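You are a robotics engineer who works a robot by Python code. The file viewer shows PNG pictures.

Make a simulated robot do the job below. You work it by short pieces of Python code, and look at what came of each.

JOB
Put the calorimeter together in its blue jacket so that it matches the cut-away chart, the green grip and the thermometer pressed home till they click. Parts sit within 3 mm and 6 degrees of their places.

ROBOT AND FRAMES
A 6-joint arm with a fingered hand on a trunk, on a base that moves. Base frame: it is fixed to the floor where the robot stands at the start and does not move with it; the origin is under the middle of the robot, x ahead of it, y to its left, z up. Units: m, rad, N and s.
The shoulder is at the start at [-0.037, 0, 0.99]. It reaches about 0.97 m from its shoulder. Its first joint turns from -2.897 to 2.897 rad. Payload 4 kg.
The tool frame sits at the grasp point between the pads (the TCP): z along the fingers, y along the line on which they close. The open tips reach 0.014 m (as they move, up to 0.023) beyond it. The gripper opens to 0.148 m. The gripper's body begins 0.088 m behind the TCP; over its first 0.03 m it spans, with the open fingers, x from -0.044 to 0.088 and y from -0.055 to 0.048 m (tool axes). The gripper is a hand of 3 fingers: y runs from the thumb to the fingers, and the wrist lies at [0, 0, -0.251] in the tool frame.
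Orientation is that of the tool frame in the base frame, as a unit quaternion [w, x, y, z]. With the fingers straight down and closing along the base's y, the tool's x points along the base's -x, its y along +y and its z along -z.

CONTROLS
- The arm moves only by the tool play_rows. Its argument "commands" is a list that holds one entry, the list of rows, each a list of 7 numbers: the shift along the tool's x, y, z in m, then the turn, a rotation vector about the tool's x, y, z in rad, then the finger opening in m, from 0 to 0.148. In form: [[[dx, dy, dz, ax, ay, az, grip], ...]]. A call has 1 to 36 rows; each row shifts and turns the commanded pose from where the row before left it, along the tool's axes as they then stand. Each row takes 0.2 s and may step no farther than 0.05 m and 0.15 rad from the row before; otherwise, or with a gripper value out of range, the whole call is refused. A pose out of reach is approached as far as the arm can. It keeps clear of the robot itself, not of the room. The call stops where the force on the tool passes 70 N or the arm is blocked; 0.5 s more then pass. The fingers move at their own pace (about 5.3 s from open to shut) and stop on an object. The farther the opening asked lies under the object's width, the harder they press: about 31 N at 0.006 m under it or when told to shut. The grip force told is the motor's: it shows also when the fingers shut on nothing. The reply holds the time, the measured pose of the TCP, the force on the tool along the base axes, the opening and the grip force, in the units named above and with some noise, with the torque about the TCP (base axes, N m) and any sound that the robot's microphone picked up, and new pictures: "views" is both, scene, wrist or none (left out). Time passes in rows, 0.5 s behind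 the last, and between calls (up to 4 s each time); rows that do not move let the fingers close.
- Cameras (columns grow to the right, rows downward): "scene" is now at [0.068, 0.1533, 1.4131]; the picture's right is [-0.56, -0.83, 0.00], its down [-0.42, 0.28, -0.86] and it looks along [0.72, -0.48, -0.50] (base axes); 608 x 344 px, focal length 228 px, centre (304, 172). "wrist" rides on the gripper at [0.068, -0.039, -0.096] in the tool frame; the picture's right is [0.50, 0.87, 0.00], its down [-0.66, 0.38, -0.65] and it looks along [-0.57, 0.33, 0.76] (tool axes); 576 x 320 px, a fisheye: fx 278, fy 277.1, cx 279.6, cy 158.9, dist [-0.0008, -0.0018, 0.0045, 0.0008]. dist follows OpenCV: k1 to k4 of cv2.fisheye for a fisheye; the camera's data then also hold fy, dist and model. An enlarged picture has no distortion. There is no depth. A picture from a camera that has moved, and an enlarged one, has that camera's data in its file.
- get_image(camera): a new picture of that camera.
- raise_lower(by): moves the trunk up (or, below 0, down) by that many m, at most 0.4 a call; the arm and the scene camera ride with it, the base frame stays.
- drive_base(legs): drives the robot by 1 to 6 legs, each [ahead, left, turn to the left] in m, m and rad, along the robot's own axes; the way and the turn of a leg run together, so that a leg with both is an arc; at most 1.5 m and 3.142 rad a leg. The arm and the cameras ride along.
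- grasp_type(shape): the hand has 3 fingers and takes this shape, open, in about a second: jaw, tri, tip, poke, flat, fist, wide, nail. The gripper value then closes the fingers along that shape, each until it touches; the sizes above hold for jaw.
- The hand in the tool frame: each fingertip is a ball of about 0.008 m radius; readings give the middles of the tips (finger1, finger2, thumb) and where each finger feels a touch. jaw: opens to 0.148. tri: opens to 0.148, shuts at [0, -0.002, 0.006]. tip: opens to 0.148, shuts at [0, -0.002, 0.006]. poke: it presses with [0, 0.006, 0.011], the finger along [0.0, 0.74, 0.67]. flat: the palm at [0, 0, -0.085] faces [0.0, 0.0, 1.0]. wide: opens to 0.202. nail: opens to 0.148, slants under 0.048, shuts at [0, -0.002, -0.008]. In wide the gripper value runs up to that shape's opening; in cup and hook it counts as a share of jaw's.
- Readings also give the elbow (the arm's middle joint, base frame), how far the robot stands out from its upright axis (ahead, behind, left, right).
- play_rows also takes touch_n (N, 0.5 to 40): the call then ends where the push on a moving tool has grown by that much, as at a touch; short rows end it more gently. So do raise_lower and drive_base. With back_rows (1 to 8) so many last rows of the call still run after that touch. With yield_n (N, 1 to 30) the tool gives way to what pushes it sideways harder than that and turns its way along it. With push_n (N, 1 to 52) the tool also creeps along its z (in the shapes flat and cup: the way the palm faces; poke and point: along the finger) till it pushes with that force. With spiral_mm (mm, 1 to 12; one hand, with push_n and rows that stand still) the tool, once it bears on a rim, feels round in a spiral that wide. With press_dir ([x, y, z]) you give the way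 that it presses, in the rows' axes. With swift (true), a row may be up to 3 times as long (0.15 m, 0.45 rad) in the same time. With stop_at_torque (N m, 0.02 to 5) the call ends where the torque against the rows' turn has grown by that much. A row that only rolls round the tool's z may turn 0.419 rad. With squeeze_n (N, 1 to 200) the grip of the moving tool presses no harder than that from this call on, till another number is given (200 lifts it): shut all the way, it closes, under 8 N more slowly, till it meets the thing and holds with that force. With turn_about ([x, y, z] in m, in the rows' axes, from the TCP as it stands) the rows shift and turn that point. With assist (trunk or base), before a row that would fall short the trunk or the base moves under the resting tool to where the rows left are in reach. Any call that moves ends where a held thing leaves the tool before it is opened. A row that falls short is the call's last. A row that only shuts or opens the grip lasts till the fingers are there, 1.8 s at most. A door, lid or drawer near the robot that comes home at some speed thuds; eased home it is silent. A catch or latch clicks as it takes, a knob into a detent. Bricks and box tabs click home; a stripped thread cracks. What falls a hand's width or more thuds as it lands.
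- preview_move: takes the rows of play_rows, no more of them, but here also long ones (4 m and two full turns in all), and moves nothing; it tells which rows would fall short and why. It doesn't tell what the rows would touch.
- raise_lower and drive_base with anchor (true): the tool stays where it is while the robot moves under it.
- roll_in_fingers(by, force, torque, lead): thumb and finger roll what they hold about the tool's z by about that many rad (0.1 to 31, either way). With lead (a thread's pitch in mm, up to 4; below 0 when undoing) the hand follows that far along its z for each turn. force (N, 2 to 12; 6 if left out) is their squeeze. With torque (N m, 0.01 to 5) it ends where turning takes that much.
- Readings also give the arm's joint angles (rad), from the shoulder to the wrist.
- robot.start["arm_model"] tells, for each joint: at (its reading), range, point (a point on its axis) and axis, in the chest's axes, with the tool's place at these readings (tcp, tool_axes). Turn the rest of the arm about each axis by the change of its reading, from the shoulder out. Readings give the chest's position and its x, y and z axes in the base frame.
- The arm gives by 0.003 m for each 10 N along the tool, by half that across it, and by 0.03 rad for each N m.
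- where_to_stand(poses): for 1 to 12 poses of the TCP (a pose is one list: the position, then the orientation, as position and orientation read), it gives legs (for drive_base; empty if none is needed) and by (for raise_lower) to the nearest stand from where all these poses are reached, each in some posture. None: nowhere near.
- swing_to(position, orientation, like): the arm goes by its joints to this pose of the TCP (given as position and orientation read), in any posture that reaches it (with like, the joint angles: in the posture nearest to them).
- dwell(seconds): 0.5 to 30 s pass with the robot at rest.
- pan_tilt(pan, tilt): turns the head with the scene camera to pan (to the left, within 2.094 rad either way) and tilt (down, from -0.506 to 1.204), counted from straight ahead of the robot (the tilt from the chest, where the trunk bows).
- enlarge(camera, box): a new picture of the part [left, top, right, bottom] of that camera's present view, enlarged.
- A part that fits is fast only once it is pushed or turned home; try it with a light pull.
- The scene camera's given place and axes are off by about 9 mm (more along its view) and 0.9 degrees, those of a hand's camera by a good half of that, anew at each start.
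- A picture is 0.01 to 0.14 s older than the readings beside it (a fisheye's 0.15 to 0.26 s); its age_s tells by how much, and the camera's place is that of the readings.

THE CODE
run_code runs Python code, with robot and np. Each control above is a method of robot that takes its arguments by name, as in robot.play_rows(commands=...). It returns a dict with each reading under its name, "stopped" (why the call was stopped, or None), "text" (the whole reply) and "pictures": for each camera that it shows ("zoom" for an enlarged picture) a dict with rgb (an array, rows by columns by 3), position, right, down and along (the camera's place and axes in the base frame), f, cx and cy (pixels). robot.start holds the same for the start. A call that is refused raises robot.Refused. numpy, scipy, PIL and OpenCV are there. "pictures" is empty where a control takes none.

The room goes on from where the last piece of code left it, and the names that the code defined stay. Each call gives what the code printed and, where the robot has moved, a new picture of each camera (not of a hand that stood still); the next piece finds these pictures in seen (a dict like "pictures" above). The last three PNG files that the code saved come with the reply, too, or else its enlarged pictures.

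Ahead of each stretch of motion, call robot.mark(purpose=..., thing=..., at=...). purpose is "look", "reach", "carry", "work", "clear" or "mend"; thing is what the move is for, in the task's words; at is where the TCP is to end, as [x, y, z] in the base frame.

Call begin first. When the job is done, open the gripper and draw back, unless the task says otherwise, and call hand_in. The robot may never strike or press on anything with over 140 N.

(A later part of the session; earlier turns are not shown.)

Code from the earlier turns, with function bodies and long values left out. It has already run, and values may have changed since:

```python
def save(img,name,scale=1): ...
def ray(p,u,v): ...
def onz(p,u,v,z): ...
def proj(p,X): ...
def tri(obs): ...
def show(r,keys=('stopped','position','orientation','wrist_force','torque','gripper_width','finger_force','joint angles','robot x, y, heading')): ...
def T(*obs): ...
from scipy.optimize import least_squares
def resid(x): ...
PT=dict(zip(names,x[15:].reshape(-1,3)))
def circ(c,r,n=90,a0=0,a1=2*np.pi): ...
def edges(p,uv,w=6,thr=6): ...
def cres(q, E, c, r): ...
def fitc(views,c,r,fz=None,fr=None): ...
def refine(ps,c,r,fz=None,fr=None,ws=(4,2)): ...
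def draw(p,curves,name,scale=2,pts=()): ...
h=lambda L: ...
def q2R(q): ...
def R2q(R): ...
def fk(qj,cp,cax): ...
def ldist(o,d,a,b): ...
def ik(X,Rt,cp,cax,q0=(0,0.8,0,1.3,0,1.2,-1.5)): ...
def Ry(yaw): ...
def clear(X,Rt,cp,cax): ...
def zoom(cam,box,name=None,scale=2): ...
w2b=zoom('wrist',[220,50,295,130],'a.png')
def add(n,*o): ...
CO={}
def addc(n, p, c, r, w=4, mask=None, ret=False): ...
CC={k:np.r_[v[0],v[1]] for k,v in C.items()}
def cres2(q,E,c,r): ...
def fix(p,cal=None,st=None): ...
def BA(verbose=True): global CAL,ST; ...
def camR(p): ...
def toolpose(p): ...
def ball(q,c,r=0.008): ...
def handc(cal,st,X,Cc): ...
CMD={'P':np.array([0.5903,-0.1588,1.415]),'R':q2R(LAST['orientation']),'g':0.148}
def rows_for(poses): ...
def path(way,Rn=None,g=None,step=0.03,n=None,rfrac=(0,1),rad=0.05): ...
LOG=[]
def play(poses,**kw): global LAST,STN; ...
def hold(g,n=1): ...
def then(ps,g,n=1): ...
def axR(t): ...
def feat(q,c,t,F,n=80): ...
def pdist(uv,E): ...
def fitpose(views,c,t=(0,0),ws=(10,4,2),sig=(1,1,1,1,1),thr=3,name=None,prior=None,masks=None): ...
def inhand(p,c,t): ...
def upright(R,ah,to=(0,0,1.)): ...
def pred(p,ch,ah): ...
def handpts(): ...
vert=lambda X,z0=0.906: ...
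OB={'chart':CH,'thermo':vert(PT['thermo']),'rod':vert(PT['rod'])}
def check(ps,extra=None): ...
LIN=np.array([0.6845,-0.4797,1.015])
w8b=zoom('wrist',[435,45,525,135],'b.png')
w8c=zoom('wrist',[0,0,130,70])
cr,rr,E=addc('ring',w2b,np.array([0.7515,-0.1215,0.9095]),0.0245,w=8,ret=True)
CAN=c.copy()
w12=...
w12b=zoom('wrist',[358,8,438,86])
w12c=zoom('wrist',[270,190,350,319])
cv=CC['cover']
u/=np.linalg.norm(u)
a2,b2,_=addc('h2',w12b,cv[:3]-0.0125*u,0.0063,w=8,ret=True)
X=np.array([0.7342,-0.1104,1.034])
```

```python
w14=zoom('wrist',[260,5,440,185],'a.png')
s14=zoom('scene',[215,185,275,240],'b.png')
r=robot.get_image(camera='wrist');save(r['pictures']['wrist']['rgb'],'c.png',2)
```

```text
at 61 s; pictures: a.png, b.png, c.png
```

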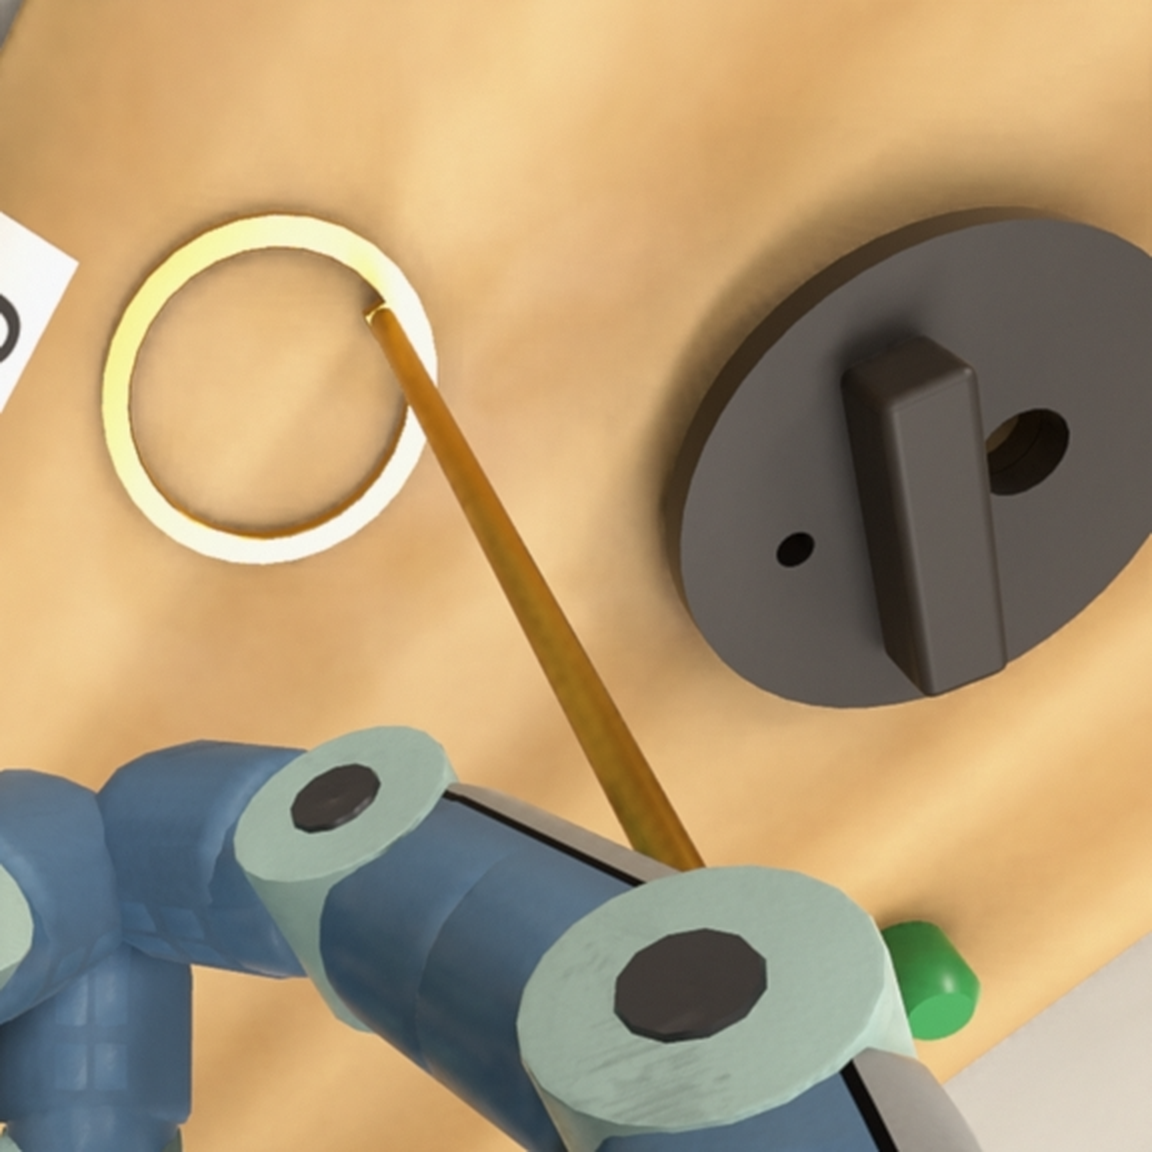

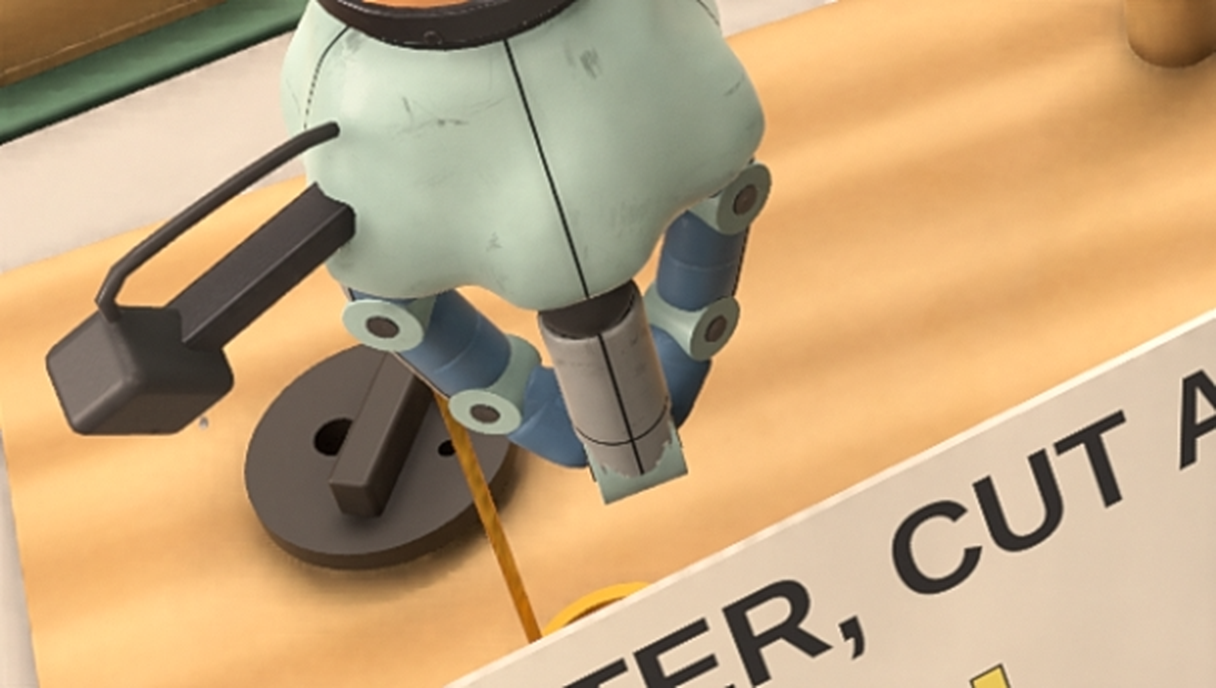

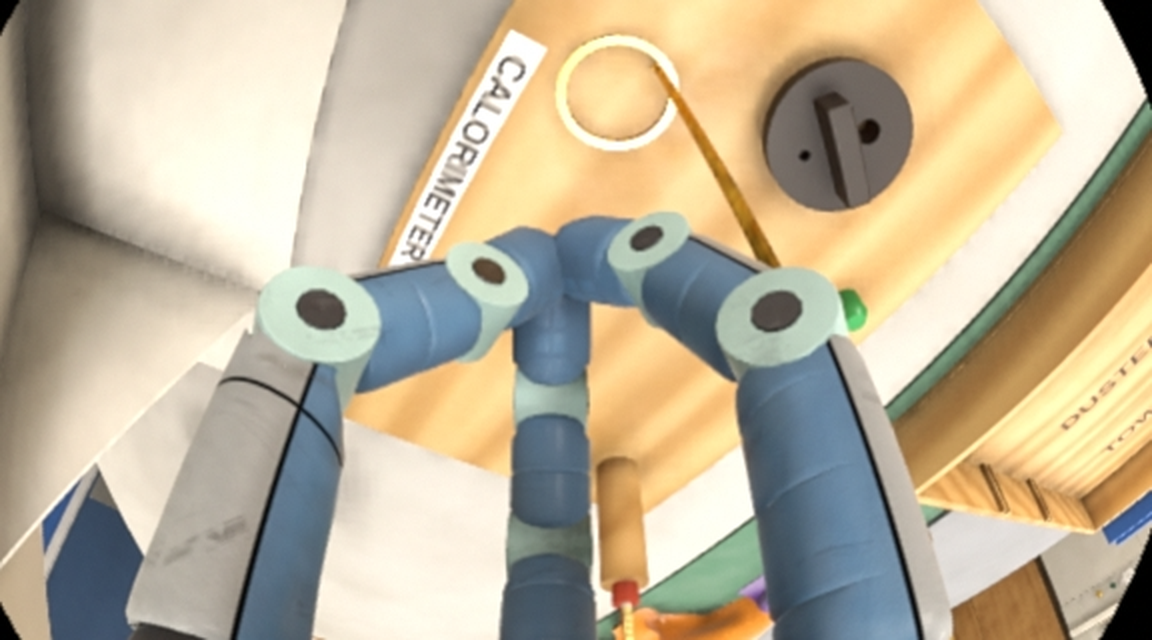

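```python
c0,r0,_=fitc([(w14,h([(280,215),(103,395),(260,564),(437,365)]))],CC['ring'][:3],0.0246,fz=0.9107);print(c0,r0)
cr,rr,E=addc('ring',w14,c0,r0,w=2,ret=True)
addc('cover',w14,CC['cover'][:3],CC['cover'][3],w=4,ret=True)
q=fix(w14);rb=onz(q,380/2,317/2,0.9107);print('rod base',rb,np.degrees(np.arctan2(*(rb-cr)[1::-1])),np.linalg.norm(rb-cr))
def plane(p,a,b):
    q=fix(p);n=np.cross(ray(q,a[0]/2,a[1]/2),ray(q,b[0]/2,b[1]/2));n/=np.linalg.norm(n);return n,n@q['position']
def atz(pl,z):
    A=np.array([n[:2] for n,d in pl]);b=np.array([d-n[2]*z for n,d in pl]);return np.r_[np.linalg.lstsq(A,b,rcond=None)[0],z]
pl=[plane(w14,(380,317),(660,845)),plane(s14,(456,428),(533,637))]
print(atz(pl,0.911),atz(pl,1.0),atz(pl,1.053),[n for n,d in pl])
Pt,Rt=toolpose(w14);print(Pt,'rod in tool',Rt.T@(np.r_[rb[:2],1.053]-Pt))
for r in LOG: print(r['gripper_width'],r['finger_force'],np.hypot(*np.array(r['fingertips'])[:,:2].T).round(4))
```

```text
[ 0.75282004 -0.09457506  0.9107    ] 0.02481138191435779
ring 87 [ 0.7528 -0.0946  0.9107] 49.6 0.07
cover 64 [ 0.8393 -0.0516  0.923 ] 70.7 0.13
rod base [ 0.75942845 -0.0766081   0.9107    ] 69.7706620153154 0.01917238439391318
[ 0.75804878 -0.07599874  0.911     ] [ 0.76003322 -0.076219    1.        ] [ 0.76121497 -0.07635017  1.053     ] [array([-0.40278843, -0.91526847,  0.00671589]), array([-0.0674303 ,  0.99771608,  0.00397268])]
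[ 0.73402634 -0.11094726  1.03442935] rod in tool [ 0.03371975  0.02623325 -0.01855016]
0.1043 0.0 [0.0625 0.0621 0.0617]
0.0804 16.5 [0.0453 0.0433 0.0517]
0.0803 16.4 [0.0453 0.0431 0.0517]
0.0803 15.8 [0.0438 0.0443 0.0517]
0.103 0.1 [0.0593 0.0596 0.0585]
0.056 12.8 [0.0345 0.0331 0.034 ]
0.0563 11.8 [0.0342 0.0331 0.0344]
0.0558 12.4 [0.0342 0.0331 0.0344]
0.0778 0.1 [0.047  0.0465 0.0464]
0.0289 0.1 [0.0221 0.0228 0.0231]
0.0003 12.5 [0.0076 0.0071 0.0039]
at 61 s; pictures: none, as the robot has not moved
```

```python
ROD=np.array([0.7590,-0.0767,1.053]);OB['rod']=vert(ROD)
robot.mark(purpose='mend',thing='ring stirrer',at=[0.7592,-0.0762,1.034])
ps=path([[0.7335,-0.1115,1.085],[0.7592,-0.0762,1.085],[0.7592,-0.0762,1.068]],step=0.013,rad=0.012)
ps=[(X,R,0.0 if (X[2]<1.075 and i<len(ps)/2) else 0.024) for i,(X,R,g) in enumerate(ps)]
for p in ps: print(p[0].round(3),p[2])
r=play(ps)
w15=zoom('wrist',[220,20,340,160],'a.png')
s15=zoom('scene',[205,180,265,240],'b.png')
```

```text
[ 0.734 -0.111  1.041] 0.0
[ 0.734 -0.111  1.052] 0.0
[ 0.734 -0.111  1.064] 0.0
[ 0.734 -0.111  1.079] 0.024
[ 0.741 -0.101  1.085] 0.024
[ 0.75  -0.089  1.085] 0.024
[ 0.757 -0.079  1.084] 0.024
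[ 0.759 -0.076  1.075] 0.024
[ 0.759 -0.076  1.068] 0.024
t: 63.3 | position: [0.7596, -0.0769, 1.0674] | orientation: [0.002, 0.699, 0.715, -0.001] | wrist_force: [-0.3, 0.1, -0.4] | torque: [0.01, 0.01, -0.01] | gripper_width: 0.0244 | finger_force: 0.0 | fingertips: [[0.0185, 0.0106, 0.0059], [-0.0178, 0.0094, 0.0059], [-0.0004, -0.0203, 0.0059]] | joint angles: [-0.398, 0.466, 0.0, 1.566, -0.038, 1.031, 0.394] | joints allow a turn about the tool's z of: [2.618, -3.316] | robot x, y, heading: [0.2623, -0.281, 0.005] | chest position: [0.2277, -0.2809, 1.165] | chest axes: [[0.9966, -0.0008, -0.0826], [0.0008, 1.0, 0.0], [0.0826, -0.0001, 0.9966]]
  off cmd mm [ 0.4 -0.7 -0.6] rad [-0.0042 -0.0015  0.0018]
at 63 s; pictures: scene, wrist, a.png, b.png
```

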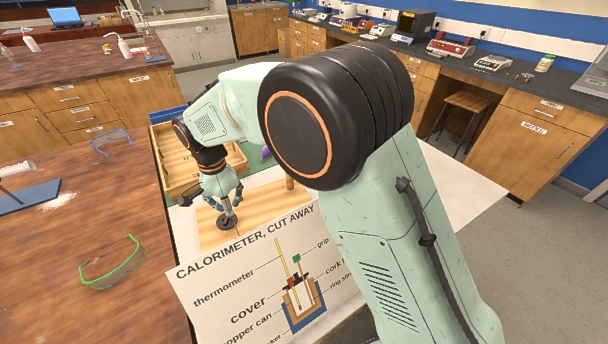

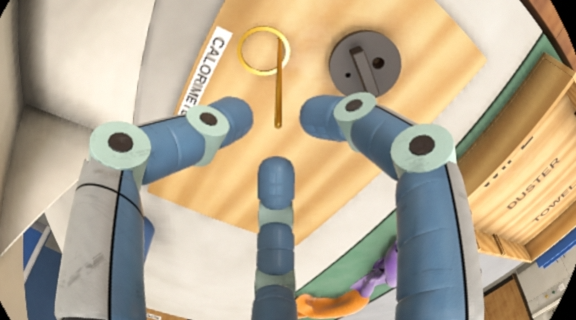

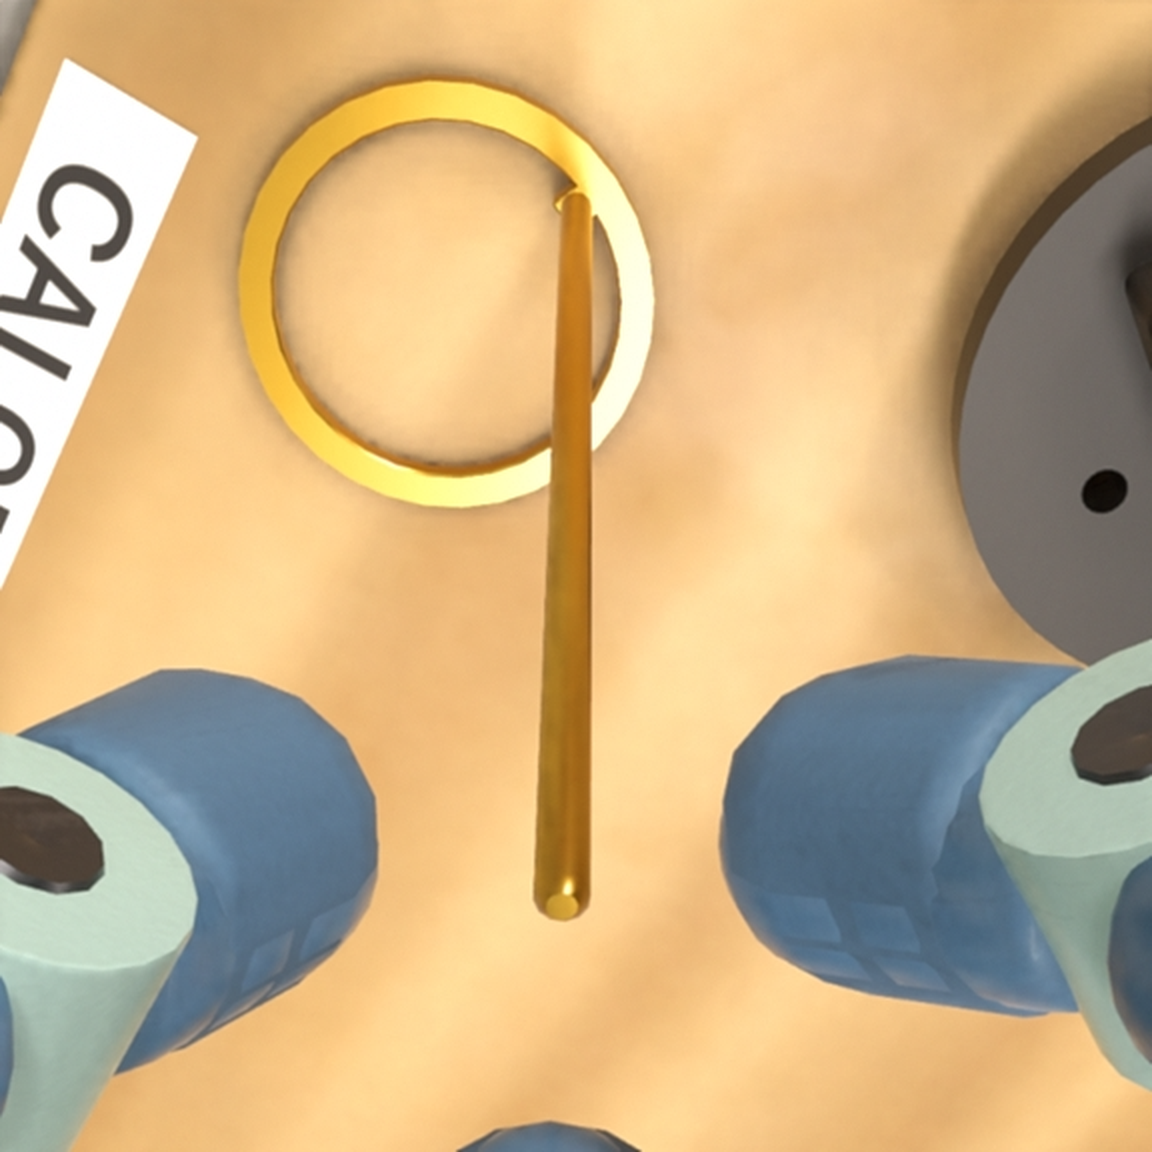

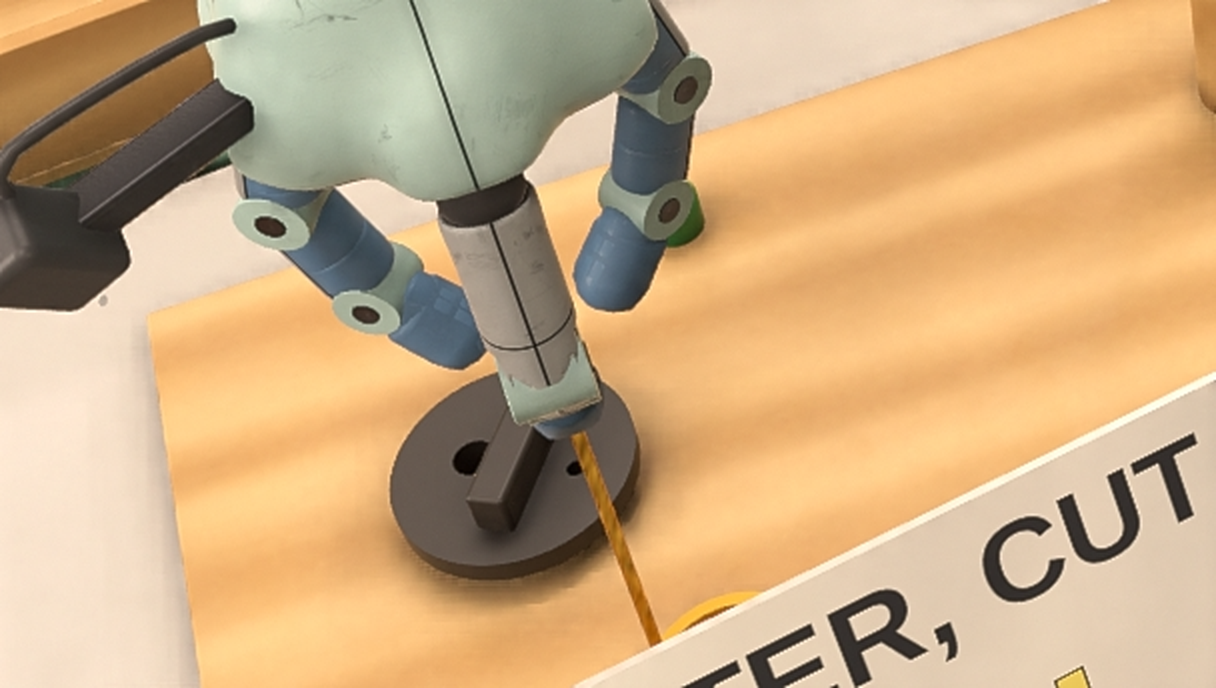

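```python
q=fix(w15);rt=onz(q,562/2,906/2,1.053);rb=onz(q,577/2,206/2,0.9107);Pt,Rt=toolpose(w15);print(rt,rb,Pt)
X=CMD['P']+(rt-Pt);X[2]=1.034
robot.mark(purpose='mend',thing='ring stirrer',at=X.tolist())
ps=path([X],step=0.009);ps=[(a,b,0.02 if i<2 else 0.009) for i,(a,b,g) in enumerate(ps)]
r=play(then(ps,0.009,1),squeeze_n=5)
w16=zoom('wrist',[220,70,340,200],'a.png')
```

```text
[ 0.76084213 -0.0783361   1.053     ] [ 0.76056733 -0.07725788  0.9107    ] [ 0.75983341 -0.07830579  1.06831826]
t: 64.8 | position: [0.7592, -0.0766, 1.033] | orientation: [0.002, 0.699, 0.715, -0.001] | wrist_force: [0.1, 0.4, -0.5] | torque: [0.0, 0.0, -0.02] | gripper_width: 0.0091 | finger_force: 0.0 | fingertips: [[0.008, 0.0048, 0.0036], [-0.0084, 0.0048, 0.0046], [-0.0004, -0.0106, 0.005]] | joint angles: [-0.396, 0.51, 0.0, 1.6, -0.042, 0.953, 0.398] | joints allow a turn about the tool's z of: [2.618, -3.316] | robot x, y, heading: [0.2623, -0.281, 0.005] | chest position: [0.2277, -0.2809, 1.165] | chest axes: [[0.9966, -0.0008, -0.0827], [0.0008, 1.0, 0.0], [0.0827, -0.0001, 0.9966]]
  off cmd mm [-1.  -0.4 -1. ] rad [-0.0042 -0.0015  0.0018]
at 65 s; pictures: scene, wrist, a.png
```

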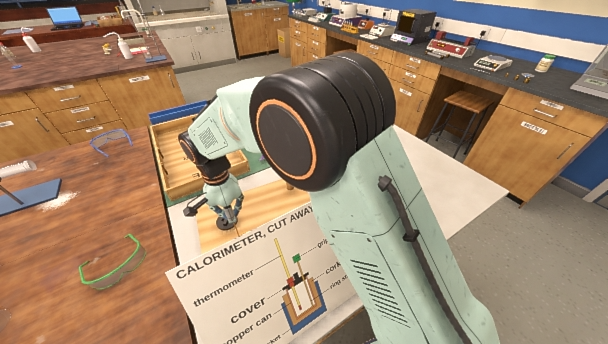

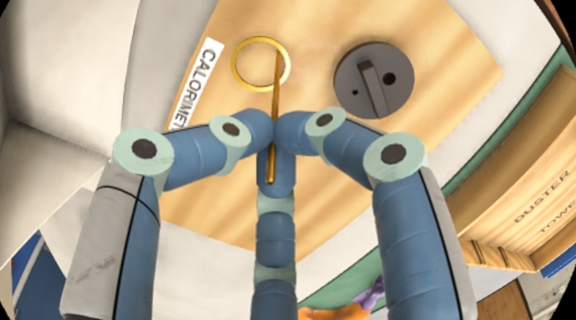

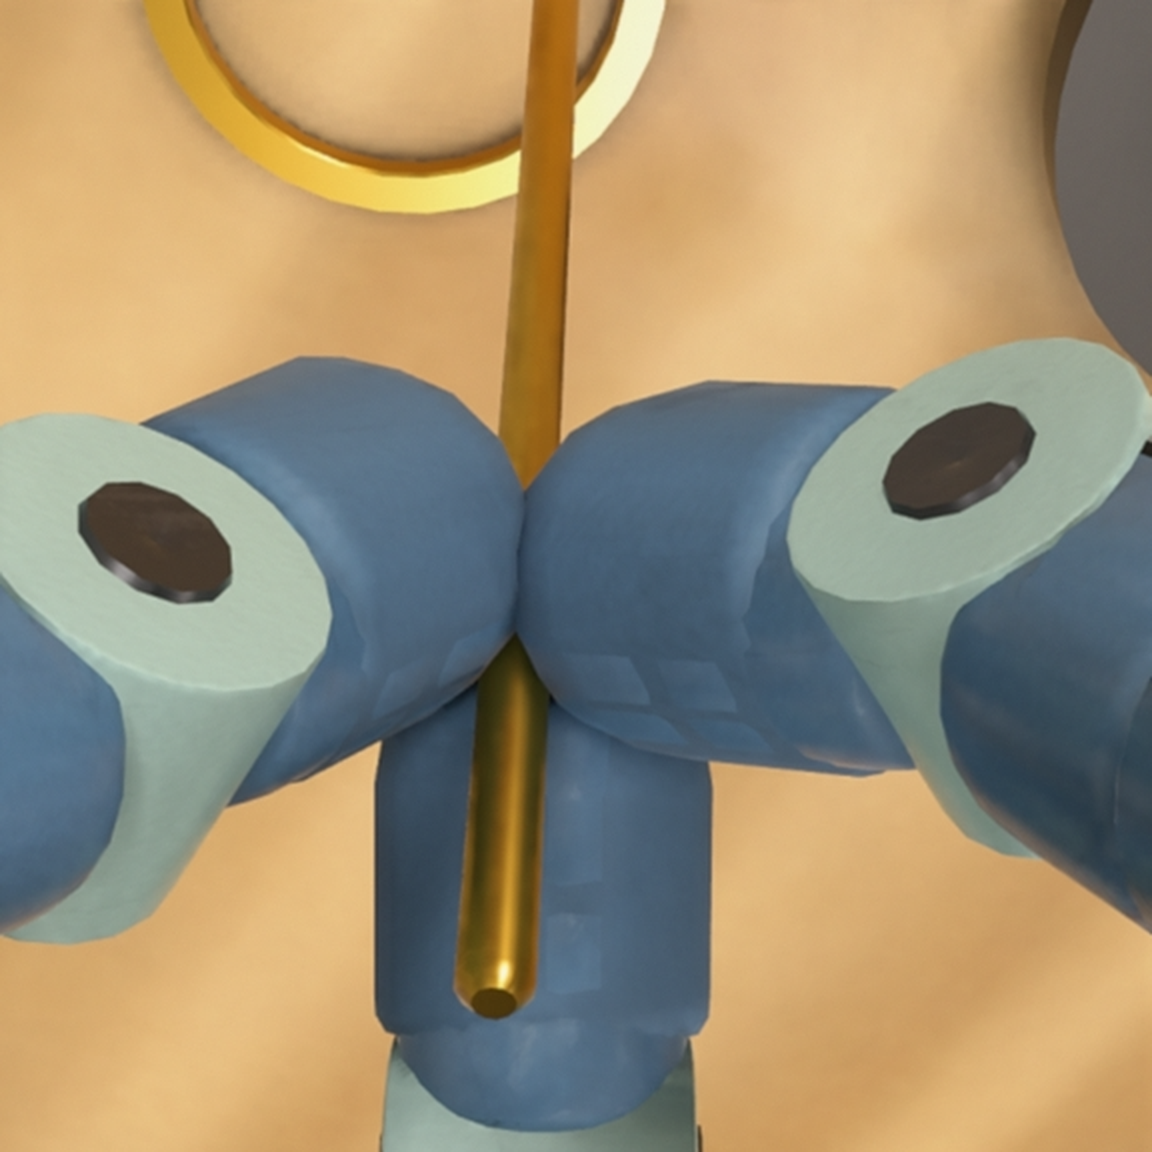

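```python
r=play(hold(0.003,2),squeeze_n=4)
w17=zoom('wrist',[215,25,335,200],'a.png')
```

```text
t: 65.8 | position: [0.7592, -0.0766, 1.033] | orientation: [0.001, 0.699, 0.715, 0.0] | wrist_force: [0.6, 0.8, -0.7] | mean force: [0.06, -0.43, 0.0] | torque: [0.02, -0.03, 0.01] | gripper_width: 0.0062 | finger_force: 4.2 | fingertips: [[0.0072, 0.0035, 0.0043], [-0.0069, 0.004, 0.0038], [0.0, -0.009, 0.005]] | touch: [[0.0025, 0.0004, 0.0036], [-0.0007, 0.001, 0.0039], [0.0005, -0.0023, 0.0057]] | joint angles: [-0.396, 0.51, 0.0, 1.6, -0.042, 0.953, 0.398] | joints allow a turn about the tool's z of: [2.618, -3.316] | robot x, y, heading: [0.2623, -0.281, 0.005] | chest position: [0.2277, -0.2809, 1.165] | chest axes: [[0.9966, -0.0008, -0.0827], [0.0008, 1.0, 0.0], [0.0827, -0.0001, 0.9966]]
  off cmd mm [-1.  -0.4 -1. ] rad [-0.0014 -0.0014  0.0018]
at 66 s; pictures: scene, wrist, a.png
```

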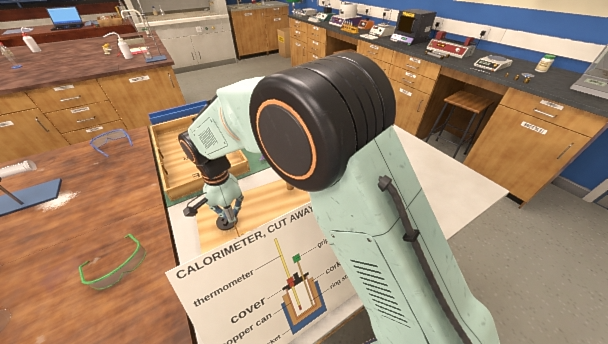

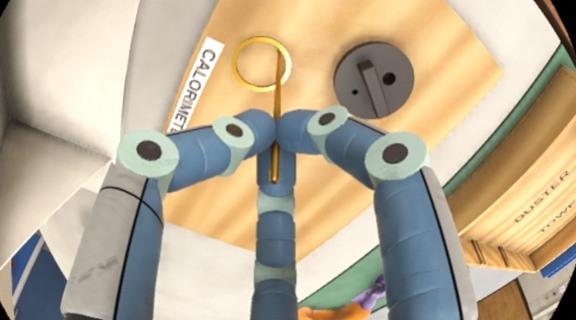

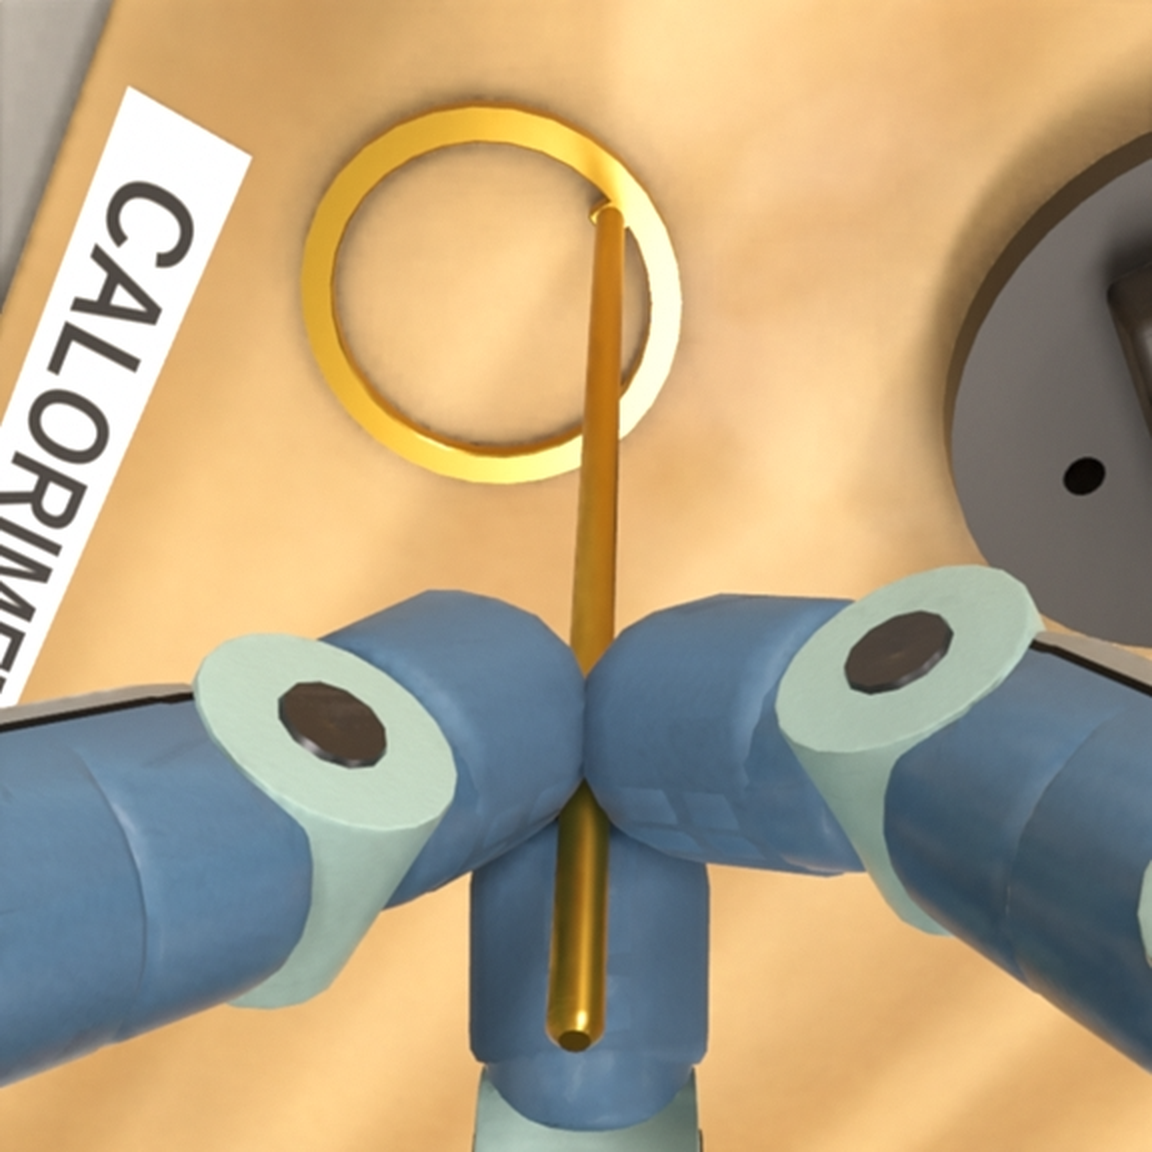

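```python
robot.mark(purpose='carry',thing='ring stirrer',at=[0.666,-0.484,1.064])
r=play(path([CMD['P']+[0,0,0.025]],step=0.006))
w18=zoom('wrist',[215,25,335,200],'a.png')
```

```text
t: 67.2 | position: [0.7598, -0.076, 1.0584] | orientation: [0.001, 0.699, 0.715, 0.0] | wrist_force: [-0.2, 0.5, -0.7] | torque: [0.03, 0.0, 0.01] | gripper_width: 0.0054 | finger_force: 4.2 | fingertips: [[0.0073, 0.0042, 0.005], [-0.0072, 0.0034, 0.005], [0.0, -0.009, 0.005]] | touch: [[0.0022, -0.0003, 0.0046], [-0.0019, -0.0006, 0.0032], [0.0002, -0.0019, 0.0046]] | joint angles: [-0.398, 0.478, 0.0, 1.574, -0.04, 1.011, 0.396] | joints allow a turn about the tool's z of: [2.618, -3.316] | robot x, y, heading: [0.2623, -0.281, 0.005] | chest position: [0.2277, -0.2809, 1.165] | chest axes: [[0.9966, -0.0008, -0.0827], [0.0008, 1.0, 0.0], [0.0827, -0.0001, 0.9966]]
  off cmd mm [-0.4  0.2 -0.6] rad [-0.0014 -0.0014  0.0018]
at 67 s; pictures: scene, wrist, a.png
```

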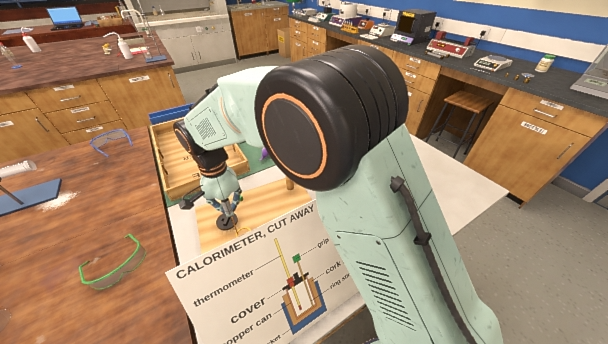

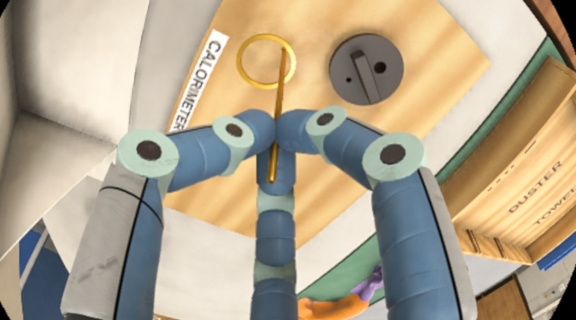

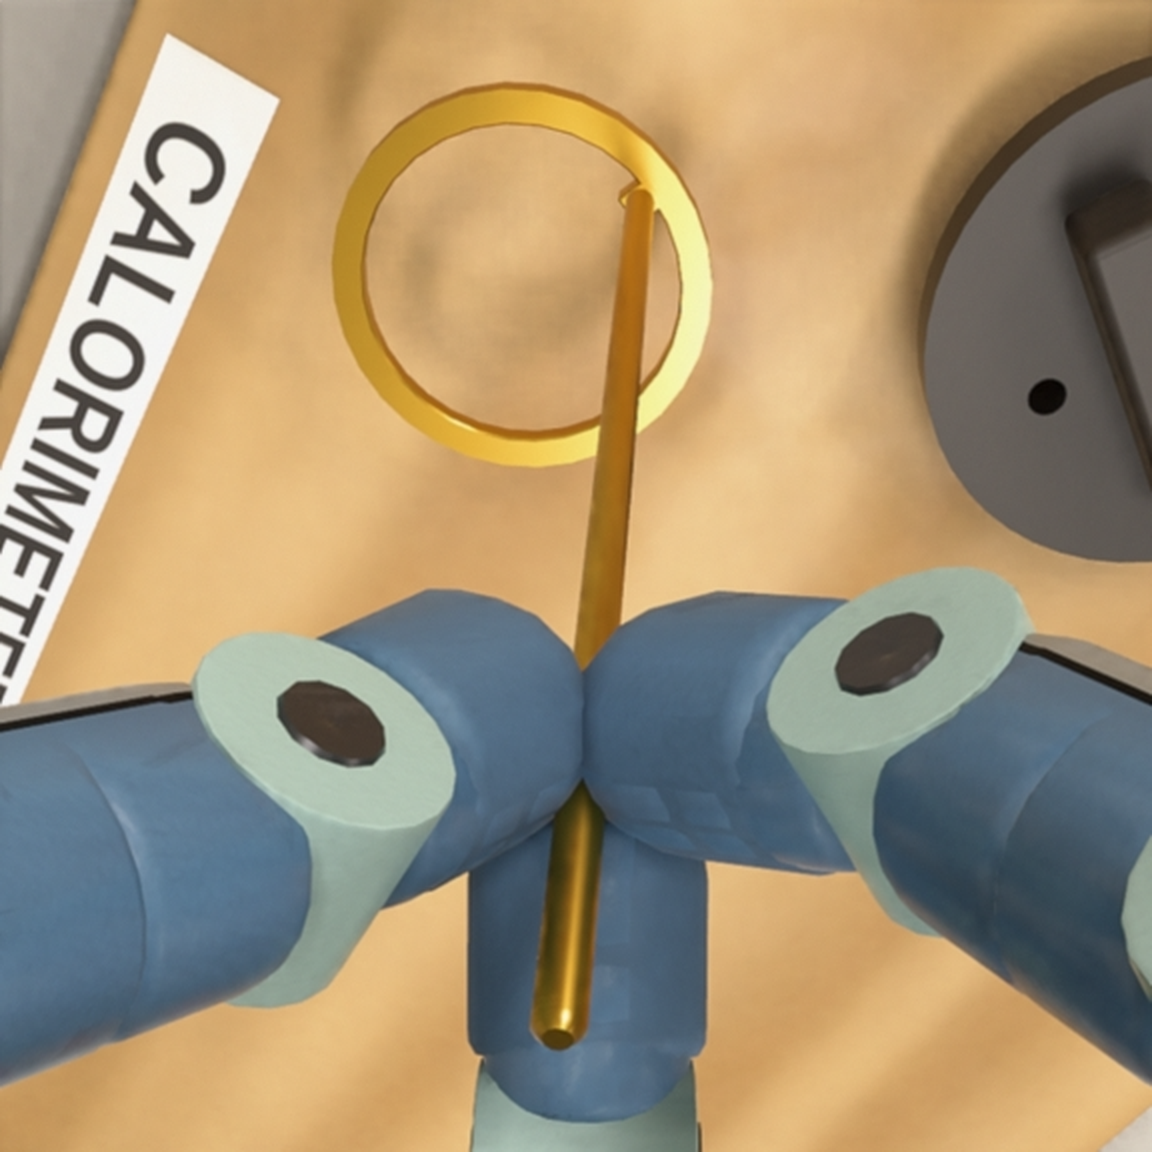

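```python
def fitstir(p,top_uv,base_uv,ring_uv,name=None):
    q=fix(p);Pt,Rt=toolpose(p)
    c0,_,_=fitc([(p,h(ring_uv))],Pt+[0,0,-0.123],0.0246,fr=0.0246)
    b=onz(q,base_uv[0]/2,base_uv[1]/2,c0[2]);x=np.r_[c0,0,0,np.arctan2(*(b-c0)[1::-1])]
    def rod(x,z): return x[:3]+axR(x[3:5])@np.array([0.019*np.cos(x[5]),0.019*np.sin(x[5]),z])
    E=h(ring_uv);F=('c',0,0.0246,None)
    for it in range(3):
        def f(x):
            k=(Pt[2]-0.0045-x[2]);g=Rt.T@(rod(x,k)-Pt)
            return np.r_[pdist(proj(q,feat(q,x[:3],x[3:5],F,500)),E)*(0.3 if it else 1),proj(q,rod(x,0.1423))-np.array(top_uv)/2,proj(q,rod(x,0))-np.array(base_uv)/2,(g[:2]-[0,-0.0006])/0.0005]
        s=least_squares(f,x,x_scale=0.001,loss='soft_l1');x=s.x
        E=edges(p,proj(q,feat(q,x[:3],x[3:5],F,70)),2,3)
    print('ring',x[:3].round(4),'lean',x[3:5].round(4),'az',np.degrees(x[5]).round(1),'top',rod(x,0.1423).round(4),'res',s.fun[-6:].round(1))
    if name: draw(p,[feat(q,x[:3],x[3:5],F,70),np.array([rod(x,z) for z in np.linspace(0,0.1423,20)])],name)
    return x[:3],x[3:5],x[5]
c,t,az=fitstir(w18,(558,1039),(638,200),[(510,85),(332,262),(530,467),(713,285)])
w19=zoom('wrist',[215,25,335,200],'a.png')
print(np.abs(w19['rgb'].astype(int)-w18['rgb']).mean())
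```

```text
ring [ 0.7552 -0.0902  0.9383] lean [-0.0242 -0.0413] az 69.8 top [ 0.7583 -0.0783  1.0813] res [-0.1 -0.1 -0.2  0.1 -0.2  0.6]
14.178190506044238
at 67 s; pictures: a.png
```

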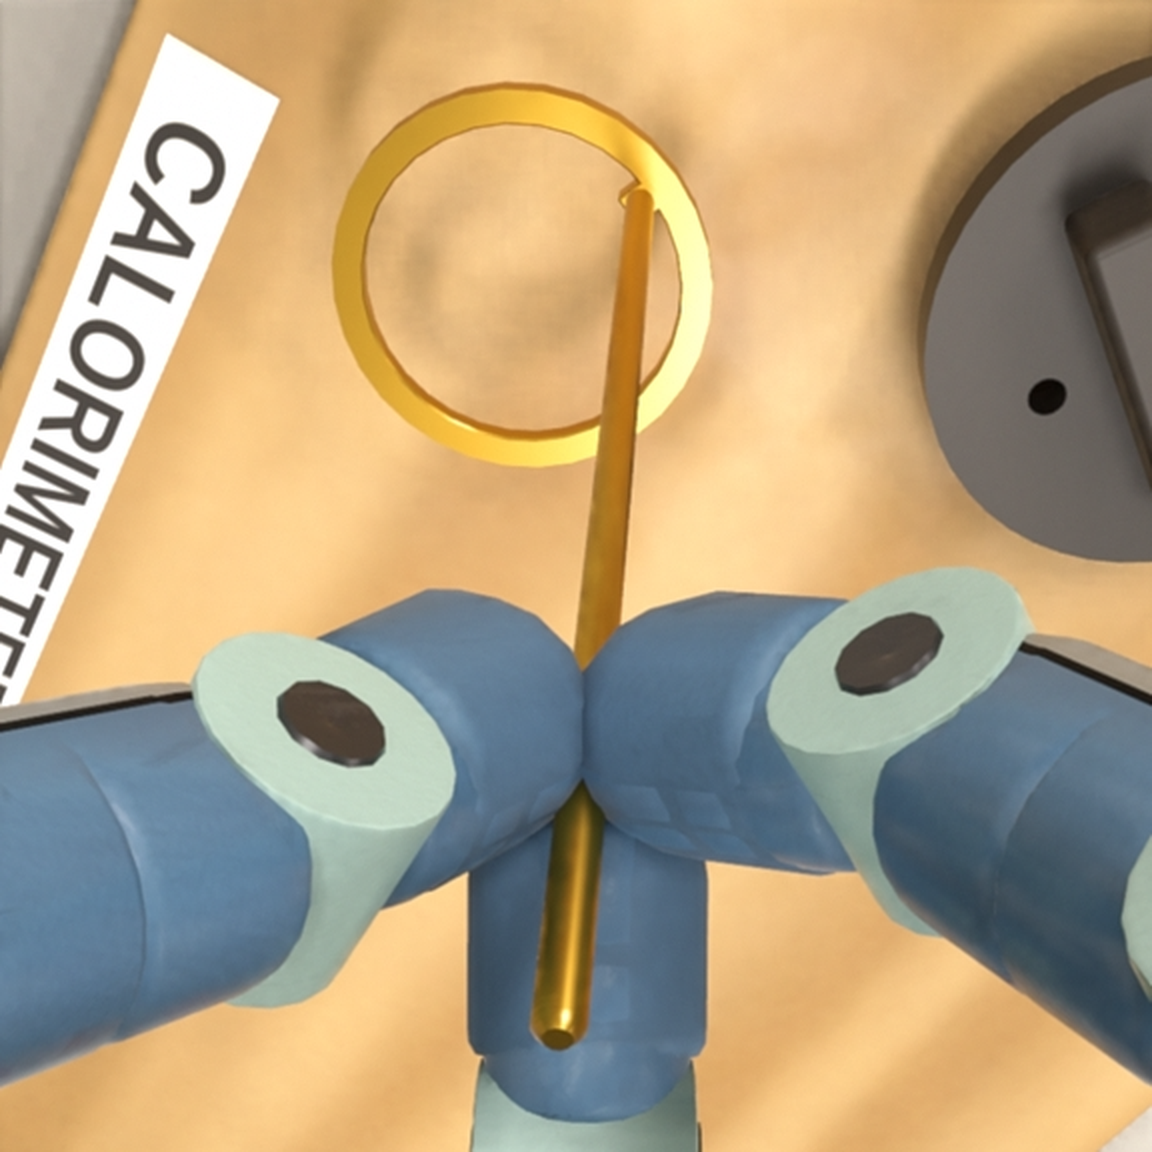

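```python
ch,ah=inhand(w18,c,t);OB.pop('rod')
Rn=upright(Ry(0.5),ah);X=CAN+[0.0004,0.0003,0.018]-Rn@ch;print(X)
ps=path([[0.775,-0.12,1.15],[0.775,-0.43,1.18],X],Rn=Rn,rad=0.08,n=32,rfrac=(0.03,0.95))
if check(ps,np.array([[0,0,0.12,0.045]]))>0.015:
    r=play(ps)
    w20=zoom('wrist',[215,25,335,200],'a.png')
```

```text
[ 0.66563178 -0.48239617  1.16645882]
clear {'chart': 0.069, 'thermo': 0.079} rows 32 max step 0.021 0.089
t: 73.9 | position: [0.6647, -0.4817, 1.1677] | orientation: [0.023, -0.247, 0.969, -0.007] | wrist_force: [0.3, -0.3, 0.0] | torque: [0.03, -0.01, 0.04] | gripper_width: 0.0055 | finger_force: 3.7 | fingertips: [[0.0073, 0.0042, 0.005], [-0.007, 0.0039, 0.0031], [0.0, -0.009, 0.005]] | touch: [[0.0014, 0.0002, 0.0055], [-0.0007, -0.0001, 0.0036], [0.0, -0.0018, 0.005]] | joint angles: [0.49, 0.131, 0.0, 1.78, 0.066, 1.117, -2.59] | joints allow a turn about the tool's z of: [5.585, -0.349] | robot x, y, heading: [0.2623, -0.281, 0.005] | chest position: [0.2276, -0.281, 1.165] | chest axes: [[0.9966, -0.0008, -0.0826], [0.0008, 1.0, 0.0], [0.0826, -0.0001, 0.9966]]
  off cmd mm [-0.9  0.7  1.2] rad [-0.003  -0.0004 -0.0009]
at 74 s; pictures: scene, wrist, a.png
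```

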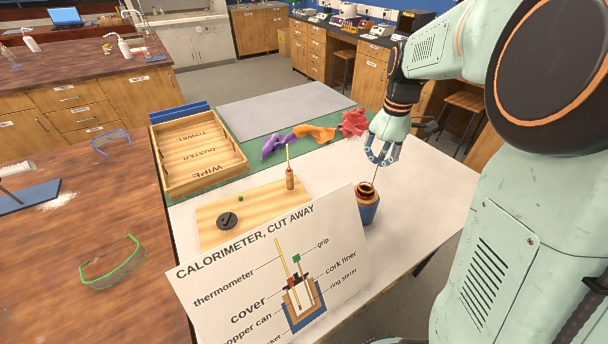

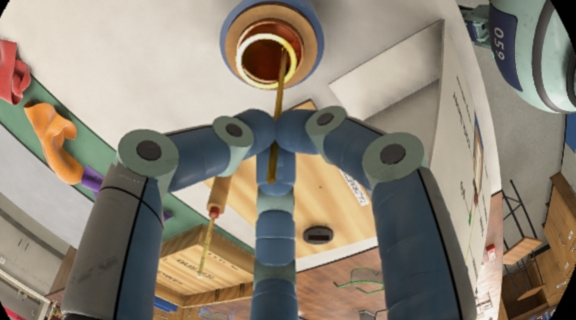

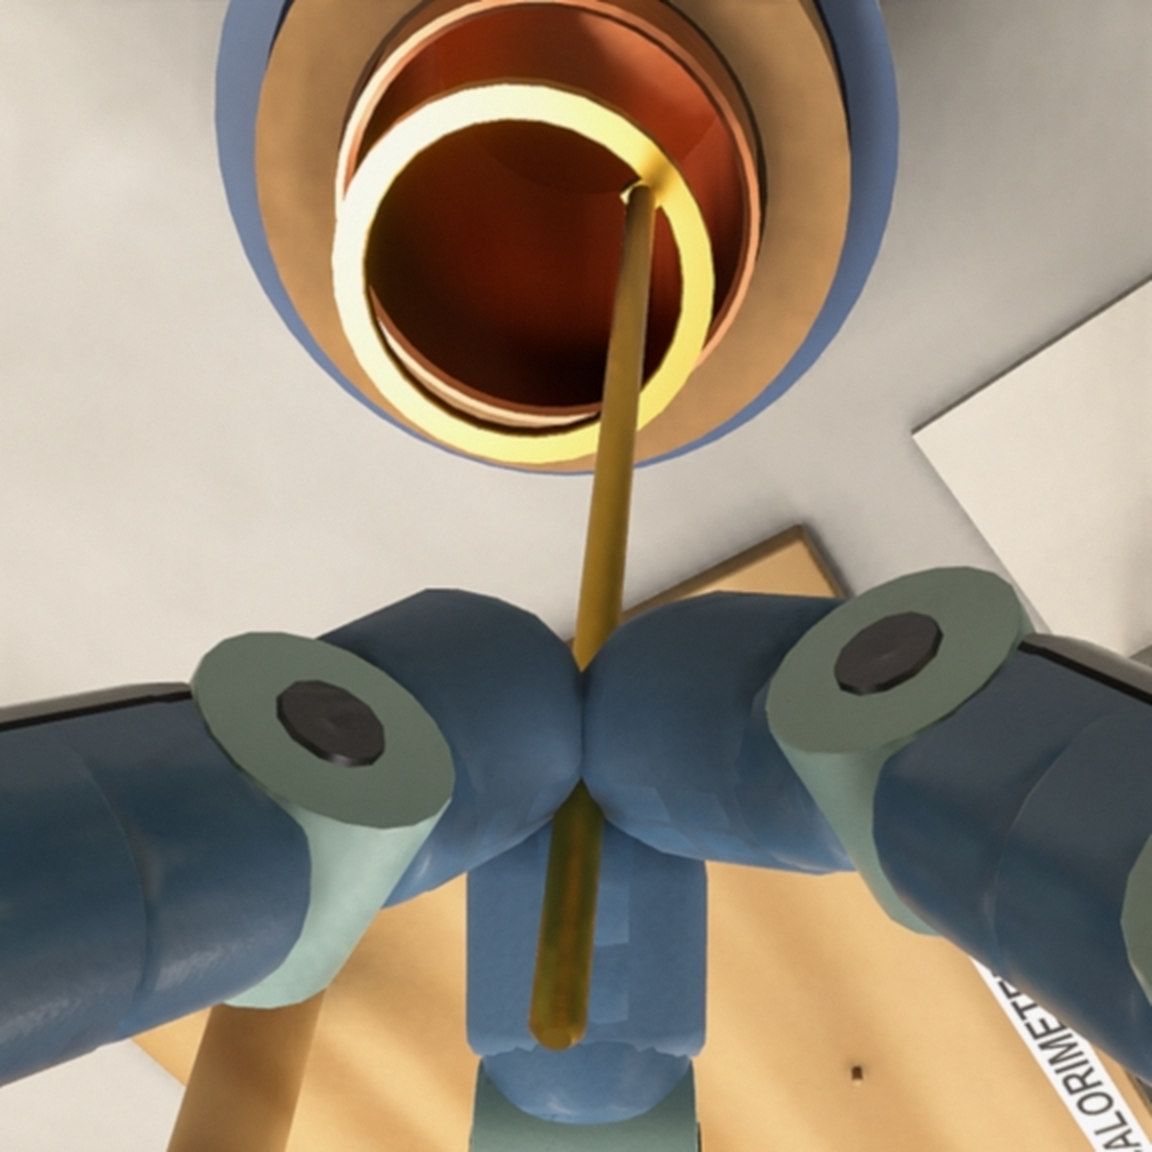

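```python
c,t,az=fitstir(w20,(557,1039),(640,197),[(512,84),(333,262),(532,463),(715,285)])
w20b=zoom('wrist',[210,0,335,100])
cl,_=fitpose([(w20b,[('c',0,0.0424,None)])],LIN+[0,0,0.0005],ws=(6,2),sig=(1,1,1e-4,1e-5,1e-5))
cc_,_=fitpose([(w20b,[('c',0,0.0292,(0,1.5))])],cl+[-0.0004,-0.0005,0.0117],ws=(2,2),sig=(1,1,1e-5,1e-5,1e-5),name='a.png')
s20=zoom('scene',[338,160,398,216]);draw(s20,[circ(c,0.0246),circ(cc_,0.0292),circ(cl,0.0424)],'b.png')
print(toolpose(w20)[0],CMD['P'])
```

```text
ring [ 0.6831 -0.4818  1.0463] lean [0.0043 0.0031] az -173.0 top [ 0.6649 -0.4836  1.1887] res [-0.1 -0.1 -0.1  0.  -0.   0.6]
fit c [ 0.6836 -0.4802  1.0155] lean [-0.  0.] med 0.62 inl 8 / 10
fit c [ 0.683  -0.4808  1.0272] lean [-0. -0.] med 0.38 inl 27 / 34
[ 0.66442144 -0.48345638  1.16763645] [ 0.66563178 -0.48239617  1.16645882]
at 74 s; pictures: a.png, b.png
```

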